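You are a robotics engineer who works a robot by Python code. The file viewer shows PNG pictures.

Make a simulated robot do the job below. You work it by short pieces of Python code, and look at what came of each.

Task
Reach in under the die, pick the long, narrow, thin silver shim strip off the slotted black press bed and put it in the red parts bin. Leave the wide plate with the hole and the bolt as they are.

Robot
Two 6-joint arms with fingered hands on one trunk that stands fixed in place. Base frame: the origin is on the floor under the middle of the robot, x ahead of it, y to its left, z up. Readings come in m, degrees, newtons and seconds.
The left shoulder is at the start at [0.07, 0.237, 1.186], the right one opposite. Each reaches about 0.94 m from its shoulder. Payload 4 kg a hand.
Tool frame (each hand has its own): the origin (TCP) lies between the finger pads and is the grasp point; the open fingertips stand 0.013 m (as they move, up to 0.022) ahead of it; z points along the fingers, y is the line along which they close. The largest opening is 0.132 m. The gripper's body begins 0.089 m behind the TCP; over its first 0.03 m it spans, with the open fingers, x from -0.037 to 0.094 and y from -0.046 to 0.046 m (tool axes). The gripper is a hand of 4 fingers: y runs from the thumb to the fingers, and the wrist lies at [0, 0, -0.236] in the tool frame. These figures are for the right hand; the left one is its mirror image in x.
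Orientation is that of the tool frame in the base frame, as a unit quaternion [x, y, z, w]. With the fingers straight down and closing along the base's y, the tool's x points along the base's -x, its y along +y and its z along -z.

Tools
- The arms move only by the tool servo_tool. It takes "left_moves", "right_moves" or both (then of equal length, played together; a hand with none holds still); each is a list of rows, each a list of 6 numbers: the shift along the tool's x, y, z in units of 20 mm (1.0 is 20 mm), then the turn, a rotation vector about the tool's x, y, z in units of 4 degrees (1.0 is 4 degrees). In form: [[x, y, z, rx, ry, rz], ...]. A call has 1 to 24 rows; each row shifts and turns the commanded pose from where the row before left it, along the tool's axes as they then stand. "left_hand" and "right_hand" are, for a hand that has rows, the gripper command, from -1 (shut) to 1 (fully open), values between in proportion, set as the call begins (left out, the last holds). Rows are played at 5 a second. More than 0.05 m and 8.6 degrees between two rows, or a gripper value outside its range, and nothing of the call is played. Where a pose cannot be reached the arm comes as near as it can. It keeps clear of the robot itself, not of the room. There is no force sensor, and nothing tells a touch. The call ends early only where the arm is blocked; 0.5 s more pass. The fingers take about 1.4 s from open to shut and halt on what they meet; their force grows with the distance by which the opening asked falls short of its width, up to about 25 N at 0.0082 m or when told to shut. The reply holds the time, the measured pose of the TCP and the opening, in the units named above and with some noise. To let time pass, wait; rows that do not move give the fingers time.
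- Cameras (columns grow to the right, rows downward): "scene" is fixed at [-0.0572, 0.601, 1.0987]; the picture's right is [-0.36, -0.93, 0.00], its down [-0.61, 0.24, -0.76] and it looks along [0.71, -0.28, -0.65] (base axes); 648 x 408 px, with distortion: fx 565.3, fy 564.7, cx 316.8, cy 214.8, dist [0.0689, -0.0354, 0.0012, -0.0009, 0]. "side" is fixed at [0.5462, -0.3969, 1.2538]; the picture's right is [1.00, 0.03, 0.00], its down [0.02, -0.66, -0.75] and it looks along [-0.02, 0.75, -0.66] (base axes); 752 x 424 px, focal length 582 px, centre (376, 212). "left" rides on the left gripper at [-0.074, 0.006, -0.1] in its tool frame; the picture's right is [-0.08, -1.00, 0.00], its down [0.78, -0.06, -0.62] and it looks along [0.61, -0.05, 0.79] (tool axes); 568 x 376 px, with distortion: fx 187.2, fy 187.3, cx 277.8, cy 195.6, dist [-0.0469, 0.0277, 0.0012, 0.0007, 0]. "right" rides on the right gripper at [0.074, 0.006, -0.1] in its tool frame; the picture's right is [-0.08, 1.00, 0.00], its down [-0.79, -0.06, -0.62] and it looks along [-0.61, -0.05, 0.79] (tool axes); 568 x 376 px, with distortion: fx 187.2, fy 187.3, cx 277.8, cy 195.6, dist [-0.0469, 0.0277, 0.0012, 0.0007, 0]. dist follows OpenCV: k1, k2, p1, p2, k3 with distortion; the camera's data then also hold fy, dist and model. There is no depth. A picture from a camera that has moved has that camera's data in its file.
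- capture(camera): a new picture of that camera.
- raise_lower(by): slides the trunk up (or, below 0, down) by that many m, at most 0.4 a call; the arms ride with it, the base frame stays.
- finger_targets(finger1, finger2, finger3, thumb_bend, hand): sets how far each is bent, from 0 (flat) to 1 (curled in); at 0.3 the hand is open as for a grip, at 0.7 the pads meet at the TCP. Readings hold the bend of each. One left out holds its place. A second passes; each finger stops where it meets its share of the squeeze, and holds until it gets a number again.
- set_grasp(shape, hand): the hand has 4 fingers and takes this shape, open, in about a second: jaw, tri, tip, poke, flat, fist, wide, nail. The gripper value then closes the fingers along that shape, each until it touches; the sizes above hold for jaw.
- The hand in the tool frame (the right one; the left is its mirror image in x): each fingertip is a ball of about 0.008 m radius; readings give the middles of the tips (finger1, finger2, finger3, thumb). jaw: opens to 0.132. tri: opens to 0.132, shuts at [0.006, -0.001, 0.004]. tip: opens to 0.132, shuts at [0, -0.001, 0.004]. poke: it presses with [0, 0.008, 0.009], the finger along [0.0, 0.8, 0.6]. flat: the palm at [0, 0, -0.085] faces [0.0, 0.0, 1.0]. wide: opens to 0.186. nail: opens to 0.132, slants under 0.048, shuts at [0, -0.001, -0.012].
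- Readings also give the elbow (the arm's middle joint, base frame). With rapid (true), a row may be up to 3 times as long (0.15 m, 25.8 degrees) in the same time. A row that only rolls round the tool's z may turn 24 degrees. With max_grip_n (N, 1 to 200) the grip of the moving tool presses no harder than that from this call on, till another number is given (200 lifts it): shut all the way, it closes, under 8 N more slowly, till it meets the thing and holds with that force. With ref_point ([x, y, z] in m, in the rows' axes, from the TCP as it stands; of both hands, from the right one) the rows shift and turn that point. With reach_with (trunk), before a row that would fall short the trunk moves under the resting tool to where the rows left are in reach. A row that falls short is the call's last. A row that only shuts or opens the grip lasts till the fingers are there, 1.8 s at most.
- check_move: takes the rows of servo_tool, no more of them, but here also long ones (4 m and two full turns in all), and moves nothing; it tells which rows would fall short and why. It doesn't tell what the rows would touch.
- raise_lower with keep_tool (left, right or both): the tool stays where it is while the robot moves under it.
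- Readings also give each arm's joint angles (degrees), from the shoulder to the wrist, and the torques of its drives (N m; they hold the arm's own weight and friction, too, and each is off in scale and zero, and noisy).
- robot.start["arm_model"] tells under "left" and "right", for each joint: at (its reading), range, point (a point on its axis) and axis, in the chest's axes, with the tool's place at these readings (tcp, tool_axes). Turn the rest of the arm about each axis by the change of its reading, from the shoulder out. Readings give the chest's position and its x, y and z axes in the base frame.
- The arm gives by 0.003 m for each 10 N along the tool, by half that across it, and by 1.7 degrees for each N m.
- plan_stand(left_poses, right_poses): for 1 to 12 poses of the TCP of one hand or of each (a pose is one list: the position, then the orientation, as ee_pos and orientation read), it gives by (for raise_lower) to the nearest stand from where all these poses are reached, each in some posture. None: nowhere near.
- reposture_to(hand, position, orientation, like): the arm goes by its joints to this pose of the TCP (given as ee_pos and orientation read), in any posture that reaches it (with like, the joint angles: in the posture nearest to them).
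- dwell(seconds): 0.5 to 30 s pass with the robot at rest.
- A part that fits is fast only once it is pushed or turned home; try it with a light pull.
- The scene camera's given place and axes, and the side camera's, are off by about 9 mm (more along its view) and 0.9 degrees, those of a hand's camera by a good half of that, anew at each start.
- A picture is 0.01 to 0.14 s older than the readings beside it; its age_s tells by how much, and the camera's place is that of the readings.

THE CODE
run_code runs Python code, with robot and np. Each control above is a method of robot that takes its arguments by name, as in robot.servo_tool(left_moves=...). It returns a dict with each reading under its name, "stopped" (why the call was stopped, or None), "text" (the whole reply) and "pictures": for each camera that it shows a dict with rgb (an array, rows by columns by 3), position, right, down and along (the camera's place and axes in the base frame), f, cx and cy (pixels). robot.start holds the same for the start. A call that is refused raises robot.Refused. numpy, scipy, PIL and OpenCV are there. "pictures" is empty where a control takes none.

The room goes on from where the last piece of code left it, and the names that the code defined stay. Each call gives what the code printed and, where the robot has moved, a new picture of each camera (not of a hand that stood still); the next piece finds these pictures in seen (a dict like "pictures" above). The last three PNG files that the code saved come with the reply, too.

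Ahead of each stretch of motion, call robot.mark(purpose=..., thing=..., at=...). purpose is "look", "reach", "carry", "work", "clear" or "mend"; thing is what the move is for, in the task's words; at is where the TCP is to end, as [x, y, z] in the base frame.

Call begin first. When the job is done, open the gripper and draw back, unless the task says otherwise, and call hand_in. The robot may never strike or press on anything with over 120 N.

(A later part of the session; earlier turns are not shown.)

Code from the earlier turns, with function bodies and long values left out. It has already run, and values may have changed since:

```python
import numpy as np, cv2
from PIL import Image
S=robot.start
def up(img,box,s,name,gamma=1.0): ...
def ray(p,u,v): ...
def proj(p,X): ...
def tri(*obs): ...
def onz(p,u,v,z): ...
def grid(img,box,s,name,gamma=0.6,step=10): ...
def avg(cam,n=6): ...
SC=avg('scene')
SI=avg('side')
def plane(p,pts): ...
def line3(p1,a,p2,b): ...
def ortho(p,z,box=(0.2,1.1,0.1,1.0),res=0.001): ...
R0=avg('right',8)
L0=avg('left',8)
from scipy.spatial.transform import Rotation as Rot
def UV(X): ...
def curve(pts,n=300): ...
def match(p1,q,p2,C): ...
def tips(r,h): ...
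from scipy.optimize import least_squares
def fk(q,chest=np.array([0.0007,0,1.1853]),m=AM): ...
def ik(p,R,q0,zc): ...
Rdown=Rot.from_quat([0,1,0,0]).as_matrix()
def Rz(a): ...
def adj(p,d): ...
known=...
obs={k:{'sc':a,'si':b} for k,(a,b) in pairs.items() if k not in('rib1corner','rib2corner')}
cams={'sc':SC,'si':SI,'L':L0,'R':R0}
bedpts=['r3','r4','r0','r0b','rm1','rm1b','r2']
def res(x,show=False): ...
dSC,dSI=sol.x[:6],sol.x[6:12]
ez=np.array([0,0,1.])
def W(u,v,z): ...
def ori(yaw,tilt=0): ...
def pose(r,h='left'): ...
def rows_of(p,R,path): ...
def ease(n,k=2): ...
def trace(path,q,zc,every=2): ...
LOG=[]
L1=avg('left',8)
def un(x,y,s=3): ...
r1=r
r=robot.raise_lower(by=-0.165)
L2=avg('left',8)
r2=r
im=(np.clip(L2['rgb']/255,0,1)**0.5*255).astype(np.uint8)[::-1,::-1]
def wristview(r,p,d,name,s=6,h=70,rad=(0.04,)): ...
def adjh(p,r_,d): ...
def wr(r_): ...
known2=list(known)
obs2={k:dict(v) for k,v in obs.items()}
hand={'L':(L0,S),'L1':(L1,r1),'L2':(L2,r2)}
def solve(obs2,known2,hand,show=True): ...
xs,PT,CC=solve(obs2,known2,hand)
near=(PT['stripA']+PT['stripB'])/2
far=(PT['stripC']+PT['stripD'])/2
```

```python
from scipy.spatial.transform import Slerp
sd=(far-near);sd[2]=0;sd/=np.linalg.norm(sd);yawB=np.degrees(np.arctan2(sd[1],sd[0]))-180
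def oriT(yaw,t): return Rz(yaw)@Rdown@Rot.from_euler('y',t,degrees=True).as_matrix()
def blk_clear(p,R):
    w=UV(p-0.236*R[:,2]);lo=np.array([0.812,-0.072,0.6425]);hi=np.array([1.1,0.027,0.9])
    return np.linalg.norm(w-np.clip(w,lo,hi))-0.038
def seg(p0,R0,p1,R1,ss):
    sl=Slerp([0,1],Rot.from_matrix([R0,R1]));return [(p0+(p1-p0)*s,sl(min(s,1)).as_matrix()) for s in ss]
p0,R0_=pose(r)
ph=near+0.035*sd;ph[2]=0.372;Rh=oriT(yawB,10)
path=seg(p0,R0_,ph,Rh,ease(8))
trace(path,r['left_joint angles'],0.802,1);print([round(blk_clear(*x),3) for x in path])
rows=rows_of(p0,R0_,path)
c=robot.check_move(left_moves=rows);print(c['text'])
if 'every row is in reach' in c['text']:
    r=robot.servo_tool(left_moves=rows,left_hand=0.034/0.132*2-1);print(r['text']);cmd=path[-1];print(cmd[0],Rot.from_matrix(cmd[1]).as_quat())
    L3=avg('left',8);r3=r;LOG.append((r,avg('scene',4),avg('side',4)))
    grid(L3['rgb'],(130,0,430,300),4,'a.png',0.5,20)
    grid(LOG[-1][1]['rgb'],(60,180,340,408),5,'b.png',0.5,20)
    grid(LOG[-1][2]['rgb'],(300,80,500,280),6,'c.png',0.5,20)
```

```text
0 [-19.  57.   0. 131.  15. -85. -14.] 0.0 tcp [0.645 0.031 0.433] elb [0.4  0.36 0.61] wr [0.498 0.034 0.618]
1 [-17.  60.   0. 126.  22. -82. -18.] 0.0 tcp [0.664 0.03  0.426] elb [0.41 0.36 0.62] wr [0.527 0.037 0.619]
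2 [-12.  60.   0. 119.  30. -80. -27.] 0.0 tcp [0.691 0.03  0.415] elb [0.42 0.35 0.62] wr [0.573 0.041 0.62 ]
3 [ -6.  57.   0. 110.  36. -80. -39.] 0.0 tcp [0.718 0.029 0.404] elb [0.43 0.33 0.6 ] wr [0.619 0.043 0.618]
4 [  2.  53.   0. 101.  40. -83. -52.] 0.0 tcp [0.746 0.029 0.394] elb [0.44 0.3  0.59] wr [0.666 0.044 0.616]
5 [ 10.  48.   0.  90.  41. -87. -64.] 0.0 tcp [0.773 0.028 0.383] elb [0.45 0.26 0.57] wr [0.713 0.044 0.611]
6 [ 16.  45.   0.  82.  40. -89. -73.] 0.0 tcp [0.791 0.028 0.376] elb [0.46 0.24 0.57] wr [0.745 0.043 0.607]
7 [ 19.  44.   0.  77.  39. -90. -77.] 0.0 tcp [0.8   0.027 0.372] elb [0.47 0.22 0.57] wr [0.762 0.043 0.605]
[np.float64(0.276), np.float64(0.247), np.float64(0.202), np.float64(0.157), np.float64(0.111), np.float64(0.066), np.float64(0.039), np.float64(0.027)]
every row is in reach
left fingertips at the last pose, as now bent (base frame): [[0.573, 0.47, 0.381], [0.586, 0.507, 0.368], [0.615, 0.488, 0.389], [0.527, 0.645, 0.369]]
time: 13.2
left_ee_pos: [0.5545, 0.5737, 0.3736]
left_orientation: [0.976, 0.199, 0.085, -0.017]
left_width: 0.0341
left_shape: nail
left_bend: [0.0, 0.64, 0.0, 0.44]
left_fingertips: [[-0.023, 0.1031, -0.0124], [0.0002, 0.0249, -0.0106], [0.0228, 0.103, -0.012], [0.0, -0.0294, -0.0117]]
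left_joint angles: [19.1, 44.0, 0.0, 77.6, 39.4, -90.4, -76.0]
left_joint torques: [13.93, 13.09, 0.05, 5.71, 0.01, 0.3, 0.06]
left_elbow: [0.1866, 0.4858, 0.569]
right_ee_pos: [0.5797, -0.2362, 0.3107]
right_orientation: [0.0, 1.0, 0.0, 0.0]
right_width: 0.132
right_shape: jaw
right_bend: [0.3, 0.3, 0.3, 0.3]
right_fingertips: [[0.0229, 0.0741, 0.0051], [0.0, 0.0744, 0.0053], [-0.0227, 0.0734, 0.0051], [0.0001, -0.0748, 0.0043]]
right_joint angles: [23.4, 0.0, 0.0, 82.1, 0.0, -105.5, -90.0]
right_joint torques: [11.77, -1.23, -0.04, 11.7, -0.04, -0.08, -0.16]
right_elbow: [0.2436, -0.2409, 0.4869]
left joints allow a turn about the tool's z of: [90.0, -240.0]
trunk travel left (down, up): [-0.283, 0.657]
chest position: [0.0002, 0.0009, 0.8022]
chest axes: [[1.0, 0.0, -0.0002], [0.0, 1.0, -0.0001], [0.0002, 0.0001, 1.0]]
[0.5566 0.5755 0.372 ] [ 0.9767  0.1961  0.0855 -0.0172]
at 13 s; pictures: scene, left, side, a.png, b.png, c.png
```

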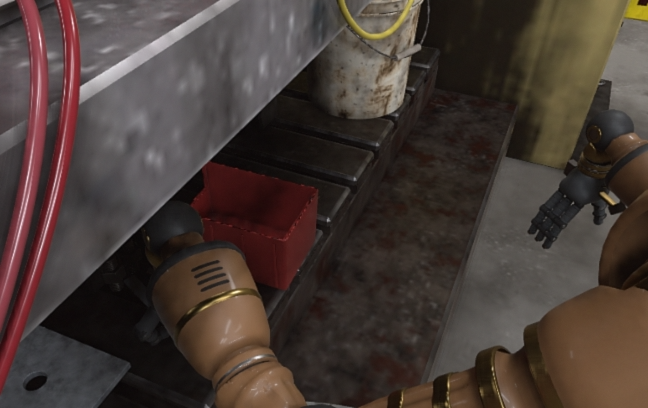

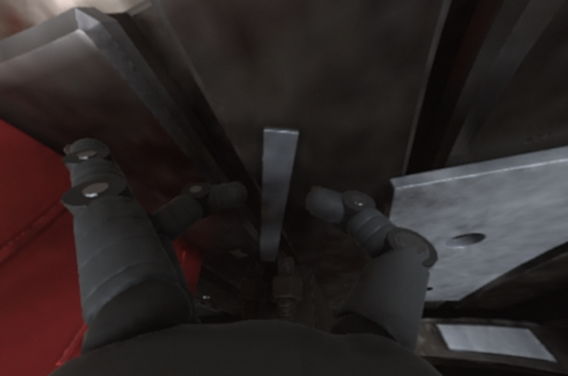

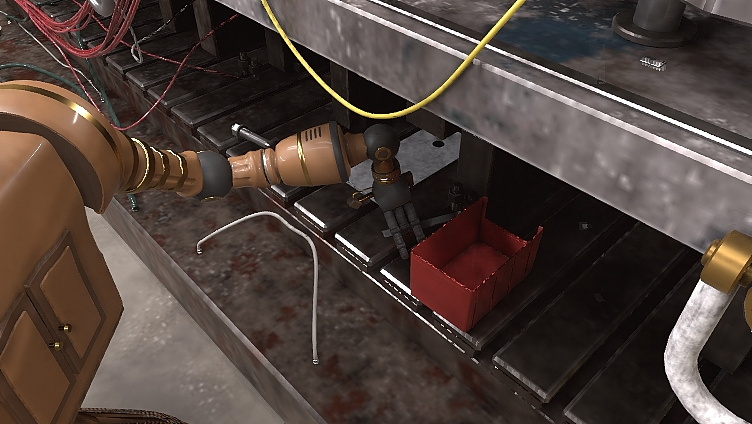

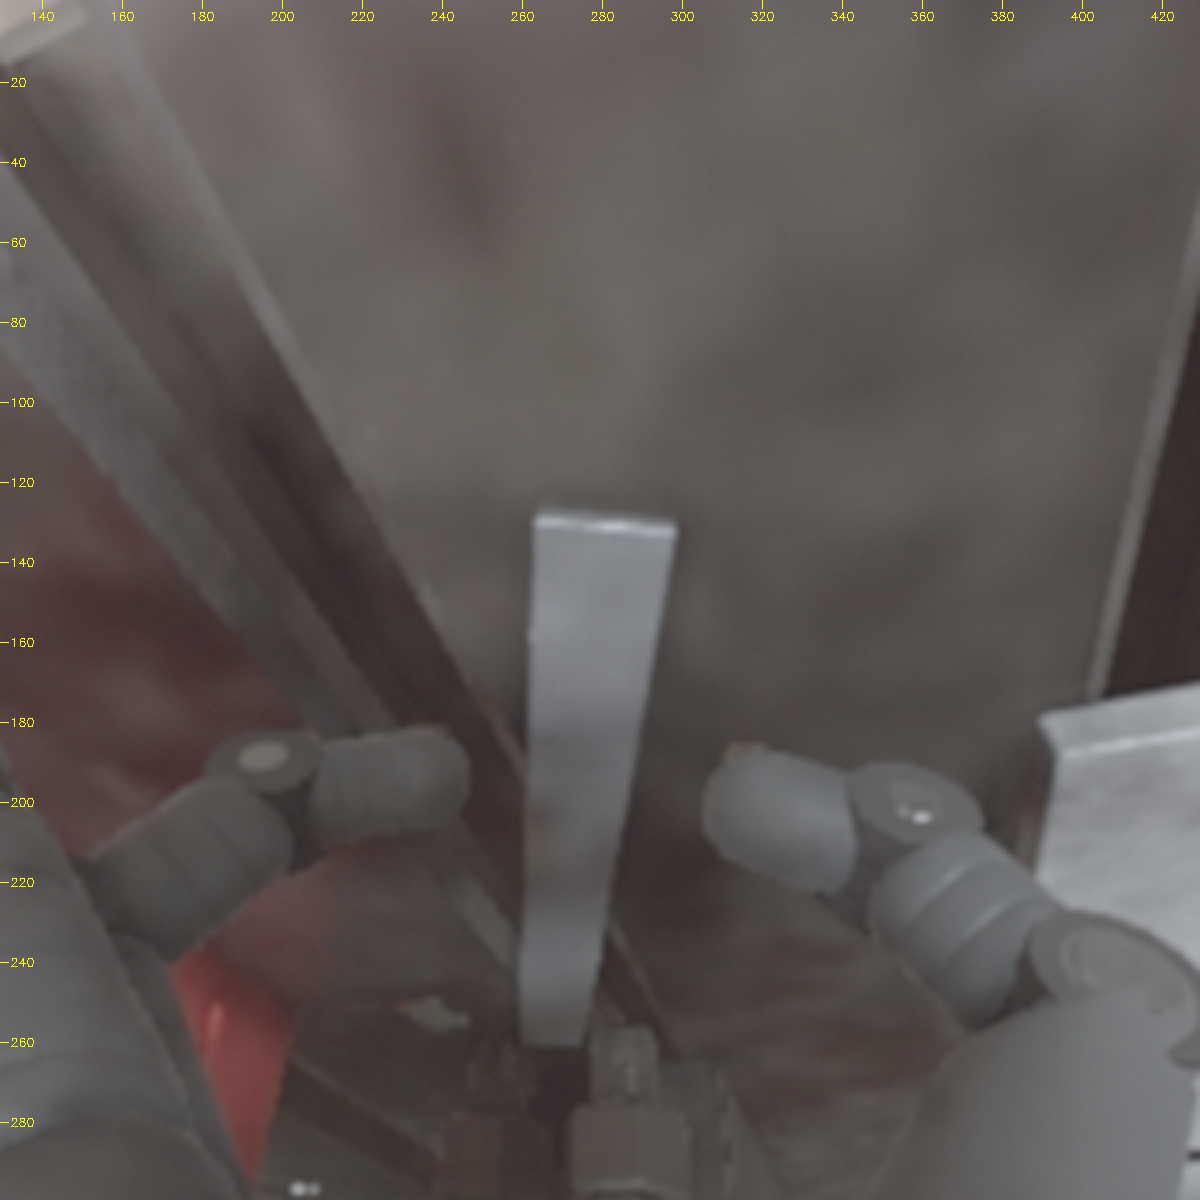

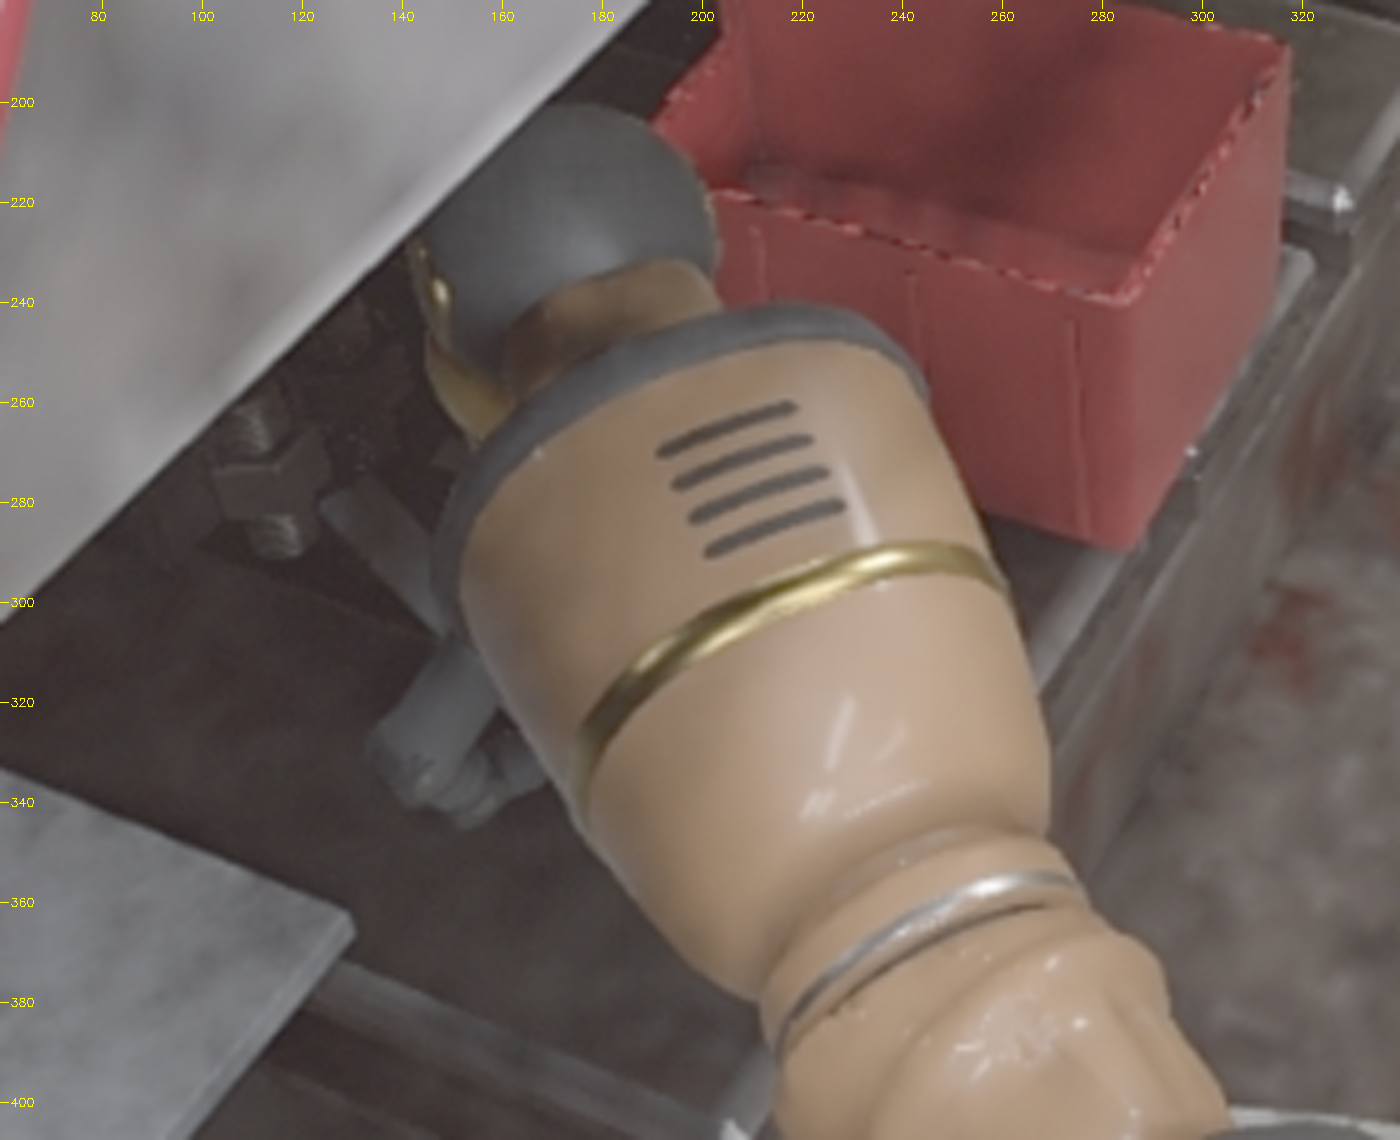

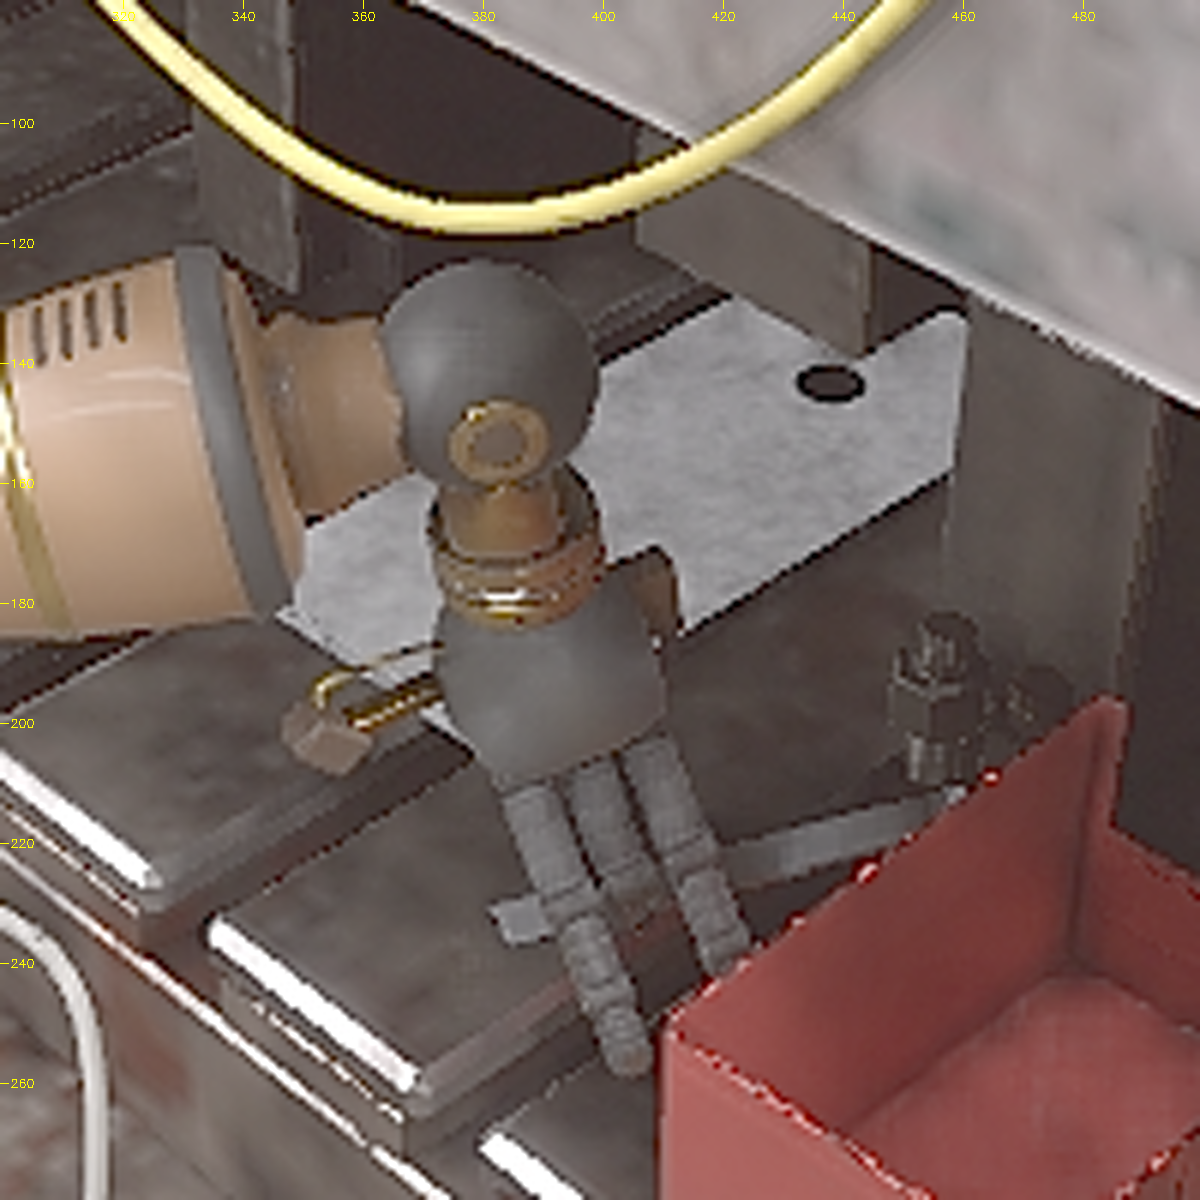

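```python
obs2['stripA']['L3']=(298.5,131.7);obs2['stripB']['L3']=(263,129.8);obs2['stripC']['L3']=(275.3,261);obs2['stripD']['L3']=(259.3,260.6)
obs2['platecorner']['L3']=(394.5,188)
hand['L3']=(L3,r3)
xs,PT,CC=solve(obs2,known2,hand,False)
print(xs[:24].reshape(4,6))
for k in ['stripA','stripB','stripC','stripD','platecorner','blkL','bin_nl','bin_fl']:
    print(k,PT[k],UV(PT[k]),{c:(proj(CC[c],PT[k])[0]-q).round(1).tolist() for c,q in obs2[k].items()})
near=(PT['stripA']+PT['stripB'])/2;far=(PT['stripC']+PT['stripD'])/2
sd=(far-near);sd[2]=0;sd/=np.linalg.norm(sd);yawB=np.degrees(np.arctan2(sd[1],sd[0]))-180;print(yawB)
P_,R=pose(r3);print('tool',R.T@(near-P_),R.T@(far-P_))
print('tips px',proj(CC['L3'],tips(r3,'left')))
print('cam pos',L3['position'],P_+R@np.array([-0.074,0.006,-0.1]))
im=(np.clip(L3['rgb'][160:240,180:390]/255,0,1)**0.5*255).astype(np.uint8);im=np.ascontiguousarray(cv2.resize(im,None,fx=8,fy=8,interpolation=cv2.INTER_CUBIC))
for t,rad in zip(tips(r3,'left')[[1,3]],(0.008,0.008)):
    q=proj(CC['L3'],t)[0];d=np.linalg.norm(t-CC['L3']['position'])
    cv2.circle(im,(int((q[0]-180+.5)*8),int((q[1]-160+.5)*8)),int(rad/d*187*8),(0,255,0),1)
Image.fromarray(im).save('a.png')
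```

```text
[[-0.0005 -0.0104  0.0007 -0.0176  0.0007  0.0031]
 [-0.0088  0.0004  0.0035  0.0009 -0.0014 -0.0006]
 [-0.0019 -0.0015 -0.0036 -0.004   0.0003 -0.0061]
 [ 0.0015 -0.0007  0.0005 -0.0001 -0.0019 -0.0018]]
stripA [0.5208 0.5723 0.3525] [0.7722 0.0499 0.3525] {'sc': [-0.3, -0.5], 'si': [0.3, -0.0], 'L1': [-0.3, 0.0], 'L2': [0.4, 0.3], 'L3': [0.0, -0.3]}
stripB [0.5304 0.5521 0.3526] [0.7651 0.0287 0.3526] {'sc': [0.3, -1.1], 'si': [0.9, -0.1], 'L1': [0.4, -0.2], 'L2': [1.5, -0.8], 'L3': [-0.0, 0.1]}
stripC [0.7054 0.6501 0.3526] [ 0.959  -0.0224  0.3526] {'sc': [-0.1, 0.1], 'L1': [-0.7, -0.4], 'L2': [0.6, 0.0], 'L3': [-0.1, 0.2]}
stripD [0.7151 0.6294 0.3525] [ 0.9516 -0.044   0.3525] {'sc': [-0.1, -0.1], 'L1': [-0.1, -0.5], 'L2': [0.4, 0.3], 'L3': [-0.1, -0.0]}
platecorner [0.5219 0.6583 0.3605] [0.8328 0.111  0.3605] {'sc': [-0.1, 0.0], 'si': [0.1, 0.0], 'L1': [0.5, 0.1], 'L2': [1.6, 1.5], 'L3': [-0.6, -0.2]}
blkL [0.5666 0.5822 0.6416] [0.812  0.0252 0.6416] {'si': [-0.2, -0.5], 'L1': [-0.3, 0.0]}
bin_nl [0.5799 0.3895 0.4755] [ 0.6877 -0.1226  0.4755] {'sc': [-0.4, 1.3], 'si': [-0.2, 0.2], 'L1': [-0.5, 0.4]}
bin_fl [0.7411 0.5571 0.4716] [ 0.9201 -0.114   0.4716] {'sc': [-0.1, -1.9], 'si': [-0.5, 0.1], 'L1': [-0.4, -0.5], 'L2': [0.8, -0.2]}
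-157.22302979314787
tool [-0.0343 -0.0007  0.0153] [0.163  0.0002 0.05  ]
tips px [[ 82.875  154.7025]
 [234.994  196.6346]
 [122.0798 216.3802]
 [321.4801 203.1677]]
cam pos [0.4759 0.5344 0.4577] [0.4739 0.5329 0.4593]
at 13 s; pictures: a.png
```

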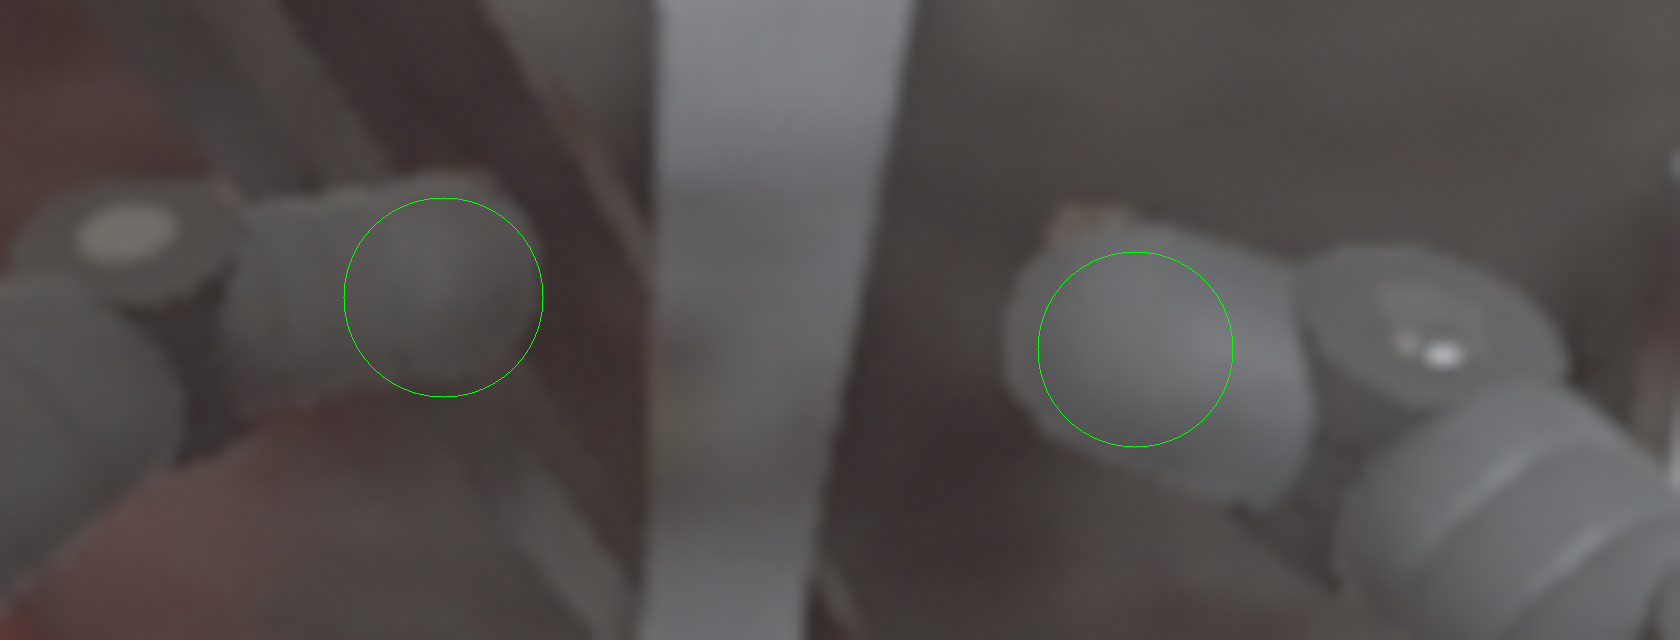

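```python
sn=np.array([sd[1],-sd[0],0])  # toward the fingers' side
def on_strip(s,z,t):
    p=near+s*sd+0.0007*sn;p[2]=z;return (p,oriT(yawB,t))
path=[on_strip(*a) for a in [(0.040,0.367,9.3),(0.051,0.360,7.5),(0.066,0.3565,5),(0.081,0.355,2.5),(0.092,0.3545,0.7),(0.096,0.3535,0),(0.096,0.351,0),(0.096,0.349,0),(0.096,0.349,0)]]
print([round(float(blk_clear(*x)),3) for x in path])
rows=rows_of(*cmd,path)
r=robot.servo_tool(left_moves=rows);cmd=path[-1]
def rep(r):
    P_,R=pose(r);print(r['stopped'],'pos',P_,'err mm',((P_-cmd[0])*1000).round(1),'rot err',Rot.from_matrix(cmd[1].T@R).as_rotvec(degrees=True).round(2))
    print('w',r['left_width'],r['left_bend'],r['left_fingertips'],r['left_joint torques'],r['left_joint angles'],r['chest position'])
rep(r)
L4=avg('left',6);print('cam err',(L4['position']-(cmd[0]+cmd[1]@np.array([-0.074,0.006,-0.1])))*1000)
grid(L4['rgb'],(130,40,430,300),4,'a.png',0.5,20)
grid(avg('side',3)['rgb'],(320,80,520,280),6,'c.png',0.5,20)
```

```text
[0.023, 0.017, 0.013, 0.014, 0.014, 0.015, 0.017, 0.019, 0.019]
None pos [0.6145 0.5988 0.35  ] err mm [0.1 0.1 1. ] rot err [ 0.13 -0.09 -0.18]
w 0.0346 [0.04, 0.64, 0.04, 0.5] [[-0.0224, 0.0985, -0.0074], [0.0002, 0.0249, -0.0106], [0.0229, 0.0976, -0.0076], [0.0002, -0.0278, -0.0122]] [18.81, 8.96, 0.03, 7.45, 0.12, -0.04, 0.08] [48.7, 33.3, 0.0, 34.2, 21.2, -88.0, -94.1] [0.0004, 0.0009, 0.8022]
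cam err [ 0.9289 -0.1386  1.3   ]
at 15 s; pictures: scene, left, side, a.png, c.png
```

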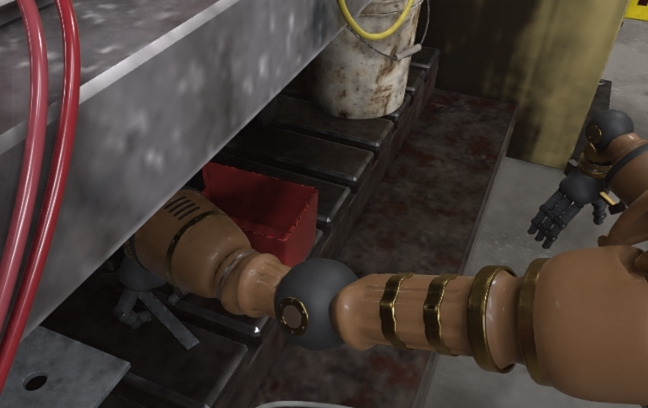

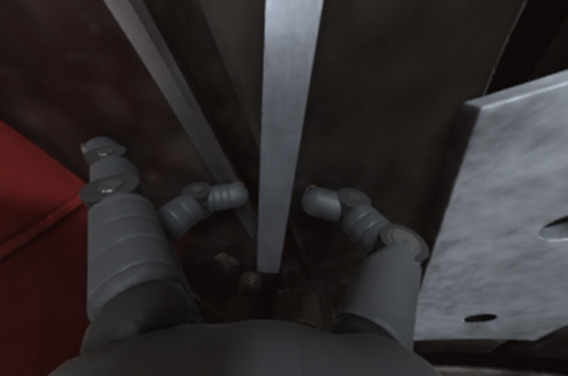

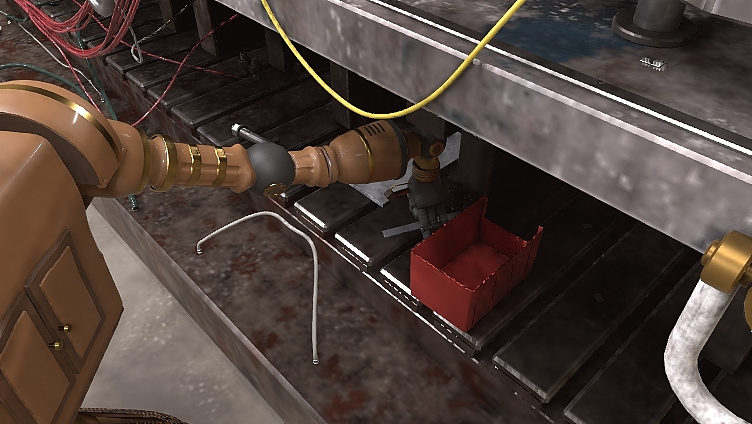

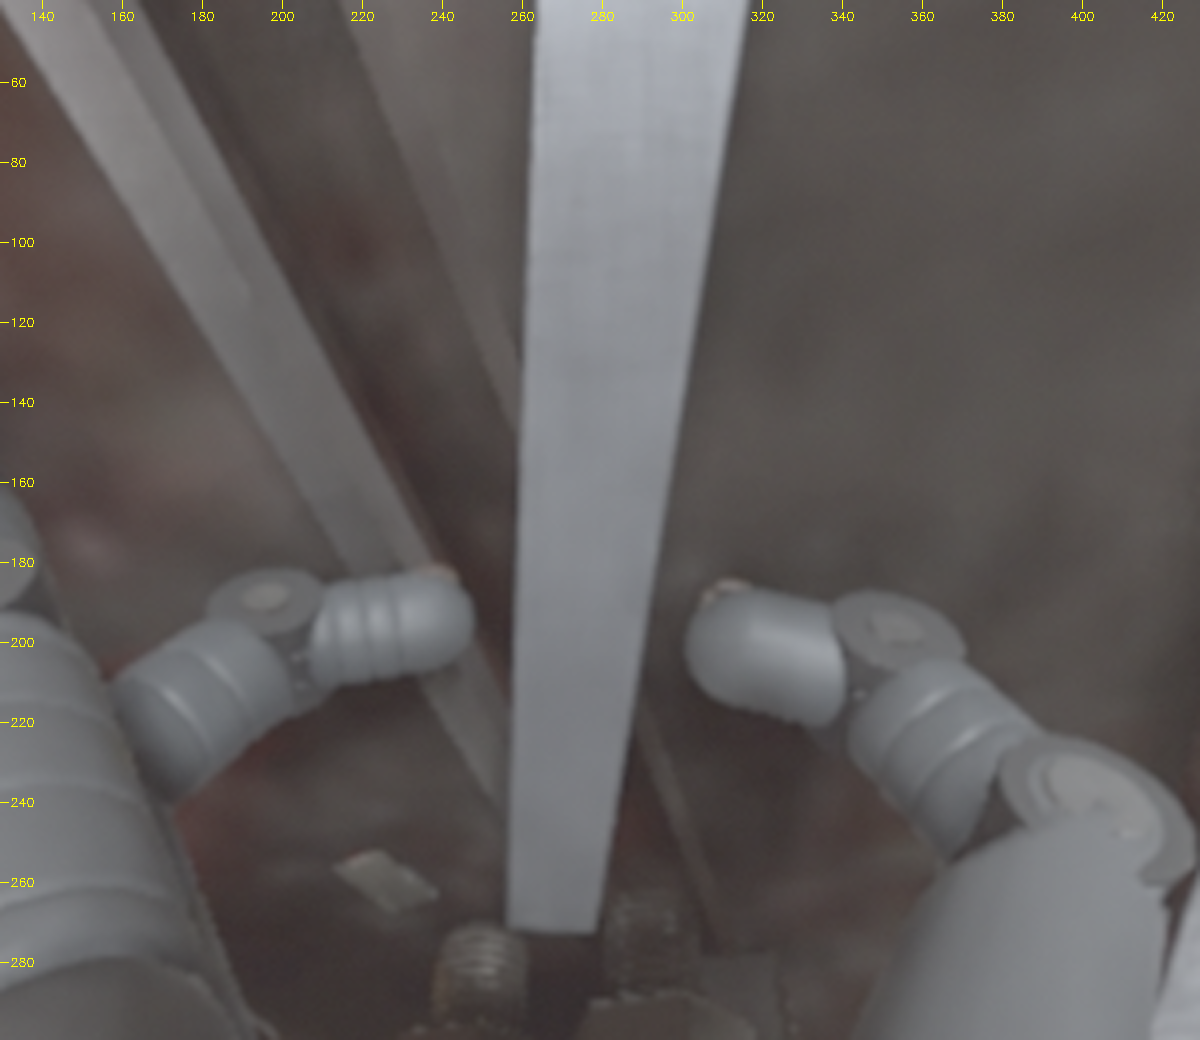

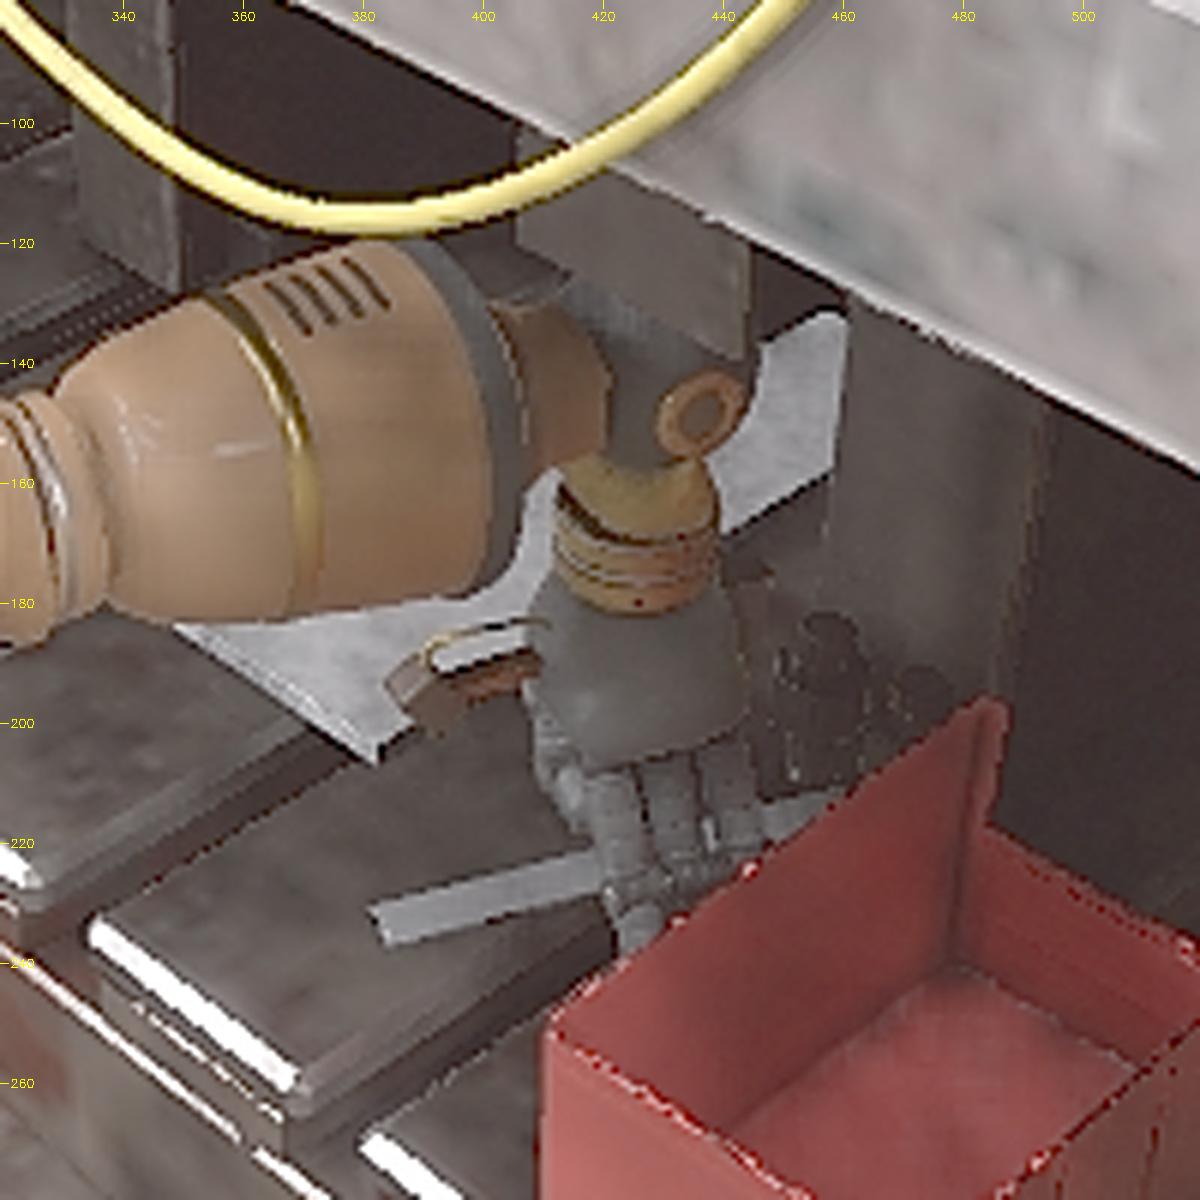

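```python
path=[on_strip(0.096,0.3478,0)]
r=robot.servo_tool(left_moves=rows_of(*cmd,path));cmd=path[-1];rep(r)
r=robot.servo_tool(left_moves=[[0,0,0,0,0,0]],left_hand=-1,max_grip_n=5);rep(r)
L5=avg('left',6)
grid(L5['rgb'],(130,40,430,300),4,'a.png',0.5,20)
```

```text
None pos [0.6146 0.5989 0.3496] err mm [0.2 0.2 1.8] rot err [ 0.13 -0.09 -0.18]
w 0.0346 [0.05, 0.64, 0.05, 0.5] [[-0.0224, 0.0985, -0.0074], [0.0002, 0.0249, -0.0106], [0.0229, 0.0976, -0.0076], [0.0002, -0.0278, -0.0122]] [19.49, 8.62, 0.18, 6.62, 0.08, 0.1, 0.05] [48.8, 33.3, 0.0, 34.1, 21.1, -87.9, -94.1] [0.0004, 0.0008, 0.8022]
None pos [0.615  0.5988 0.3496] err mm [0.6 0.1 1.8] rot err [-0.13  0.09 -0.07]
w 0.0137 [0.07, 0.72, 0.07, 0.54] [[-0.0231, 0.0961, -0.0074], [-0.0001, 0.0141, -0.0107], [0.0235, 0.096, -0.007], [-0.0002, -0.0188, -0.0125]] [18.59, 10.29, -0.13, 6.51, -0.41, 0.02, 0.04] [48.9, 33.3, 0.0, 33.8, 21.4, -87.8, -94.2] [0.0003, 0.0008, 0.8022]
at 18 s; pictures: scene, left, side, a.png
```

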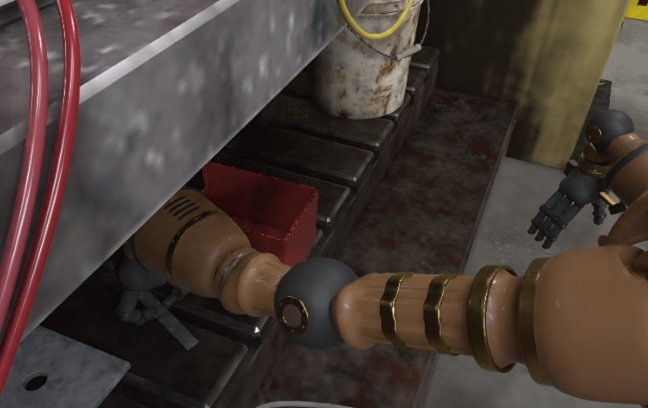

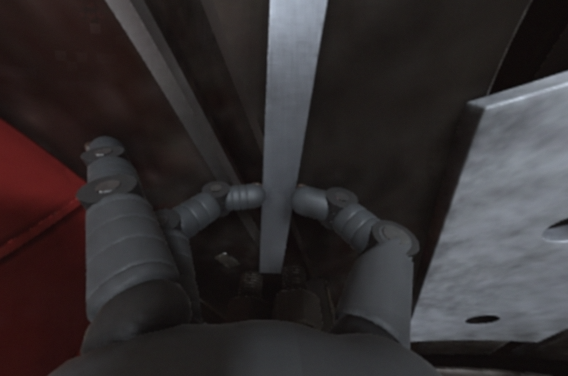

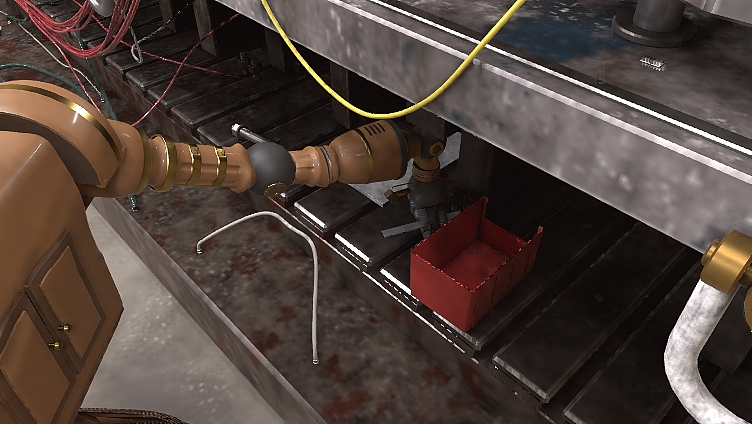

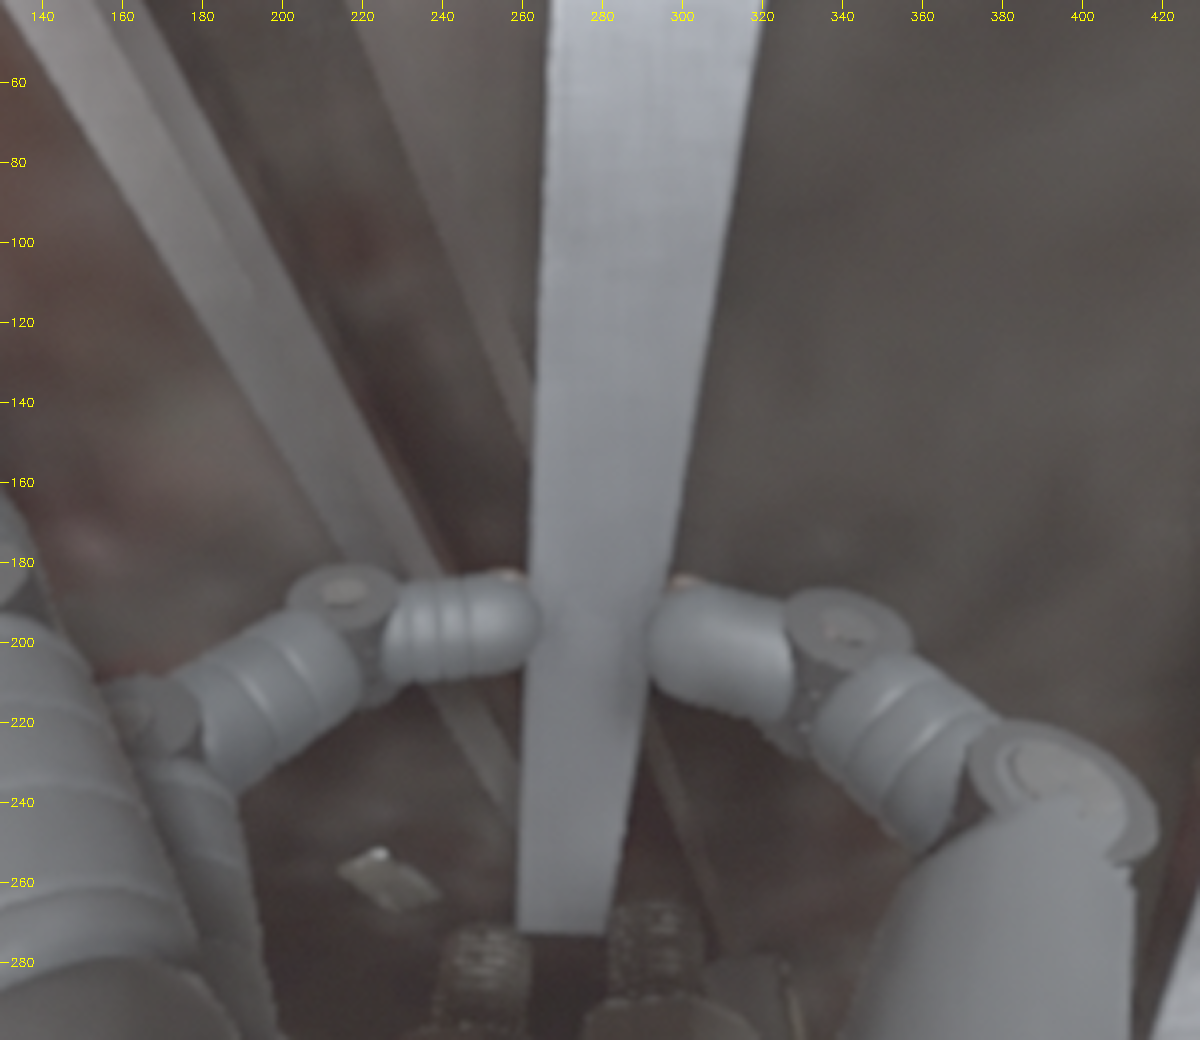

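```python
robot.mark(purpose='carry',thing='shim strip',at=[0.712,0.425,0.36])
path=[on_strip(0.096,0.352,0),on_strip(0.094,0.3565,0)]
r=robot.servo_tool(left_moves=rows_of(*cmd,path));cmd=path[-1];rep(r)
L6=avg('left',6)
grid(L6['rgb'],(130,40,430,300),4,'a.png',0.5,20)
sc=avg('scene',4);grid(sc['rgb'],(80,250,240,370),8,'b.png',0.5,20)
```

```text
None pos [0.6128 0.598  0.3578] err mm [0.3 0.1 1.3] rot err [ 0.    0.   -0.18]
w 0.0136 [0.11, 0.72, 0.11, 0.54] [[-0.0227, 0.0922, -0.0039], [-0.0001, 0.0141, -0.0107], [0.0226, 0.0918, -0.0034], [-0.0002, -0.0188, -0.0125]] [19.54, 9.96, -0.1, 7.62, 0.13, -0.03, 0.1] [47.6, 33.7, 0.0, 37.1, 21.9, -89.9, -93.3] [0.0005, 0.0009, 0.8022]
at 19 s; pictures: scene, left, side, a.png, b.png
```

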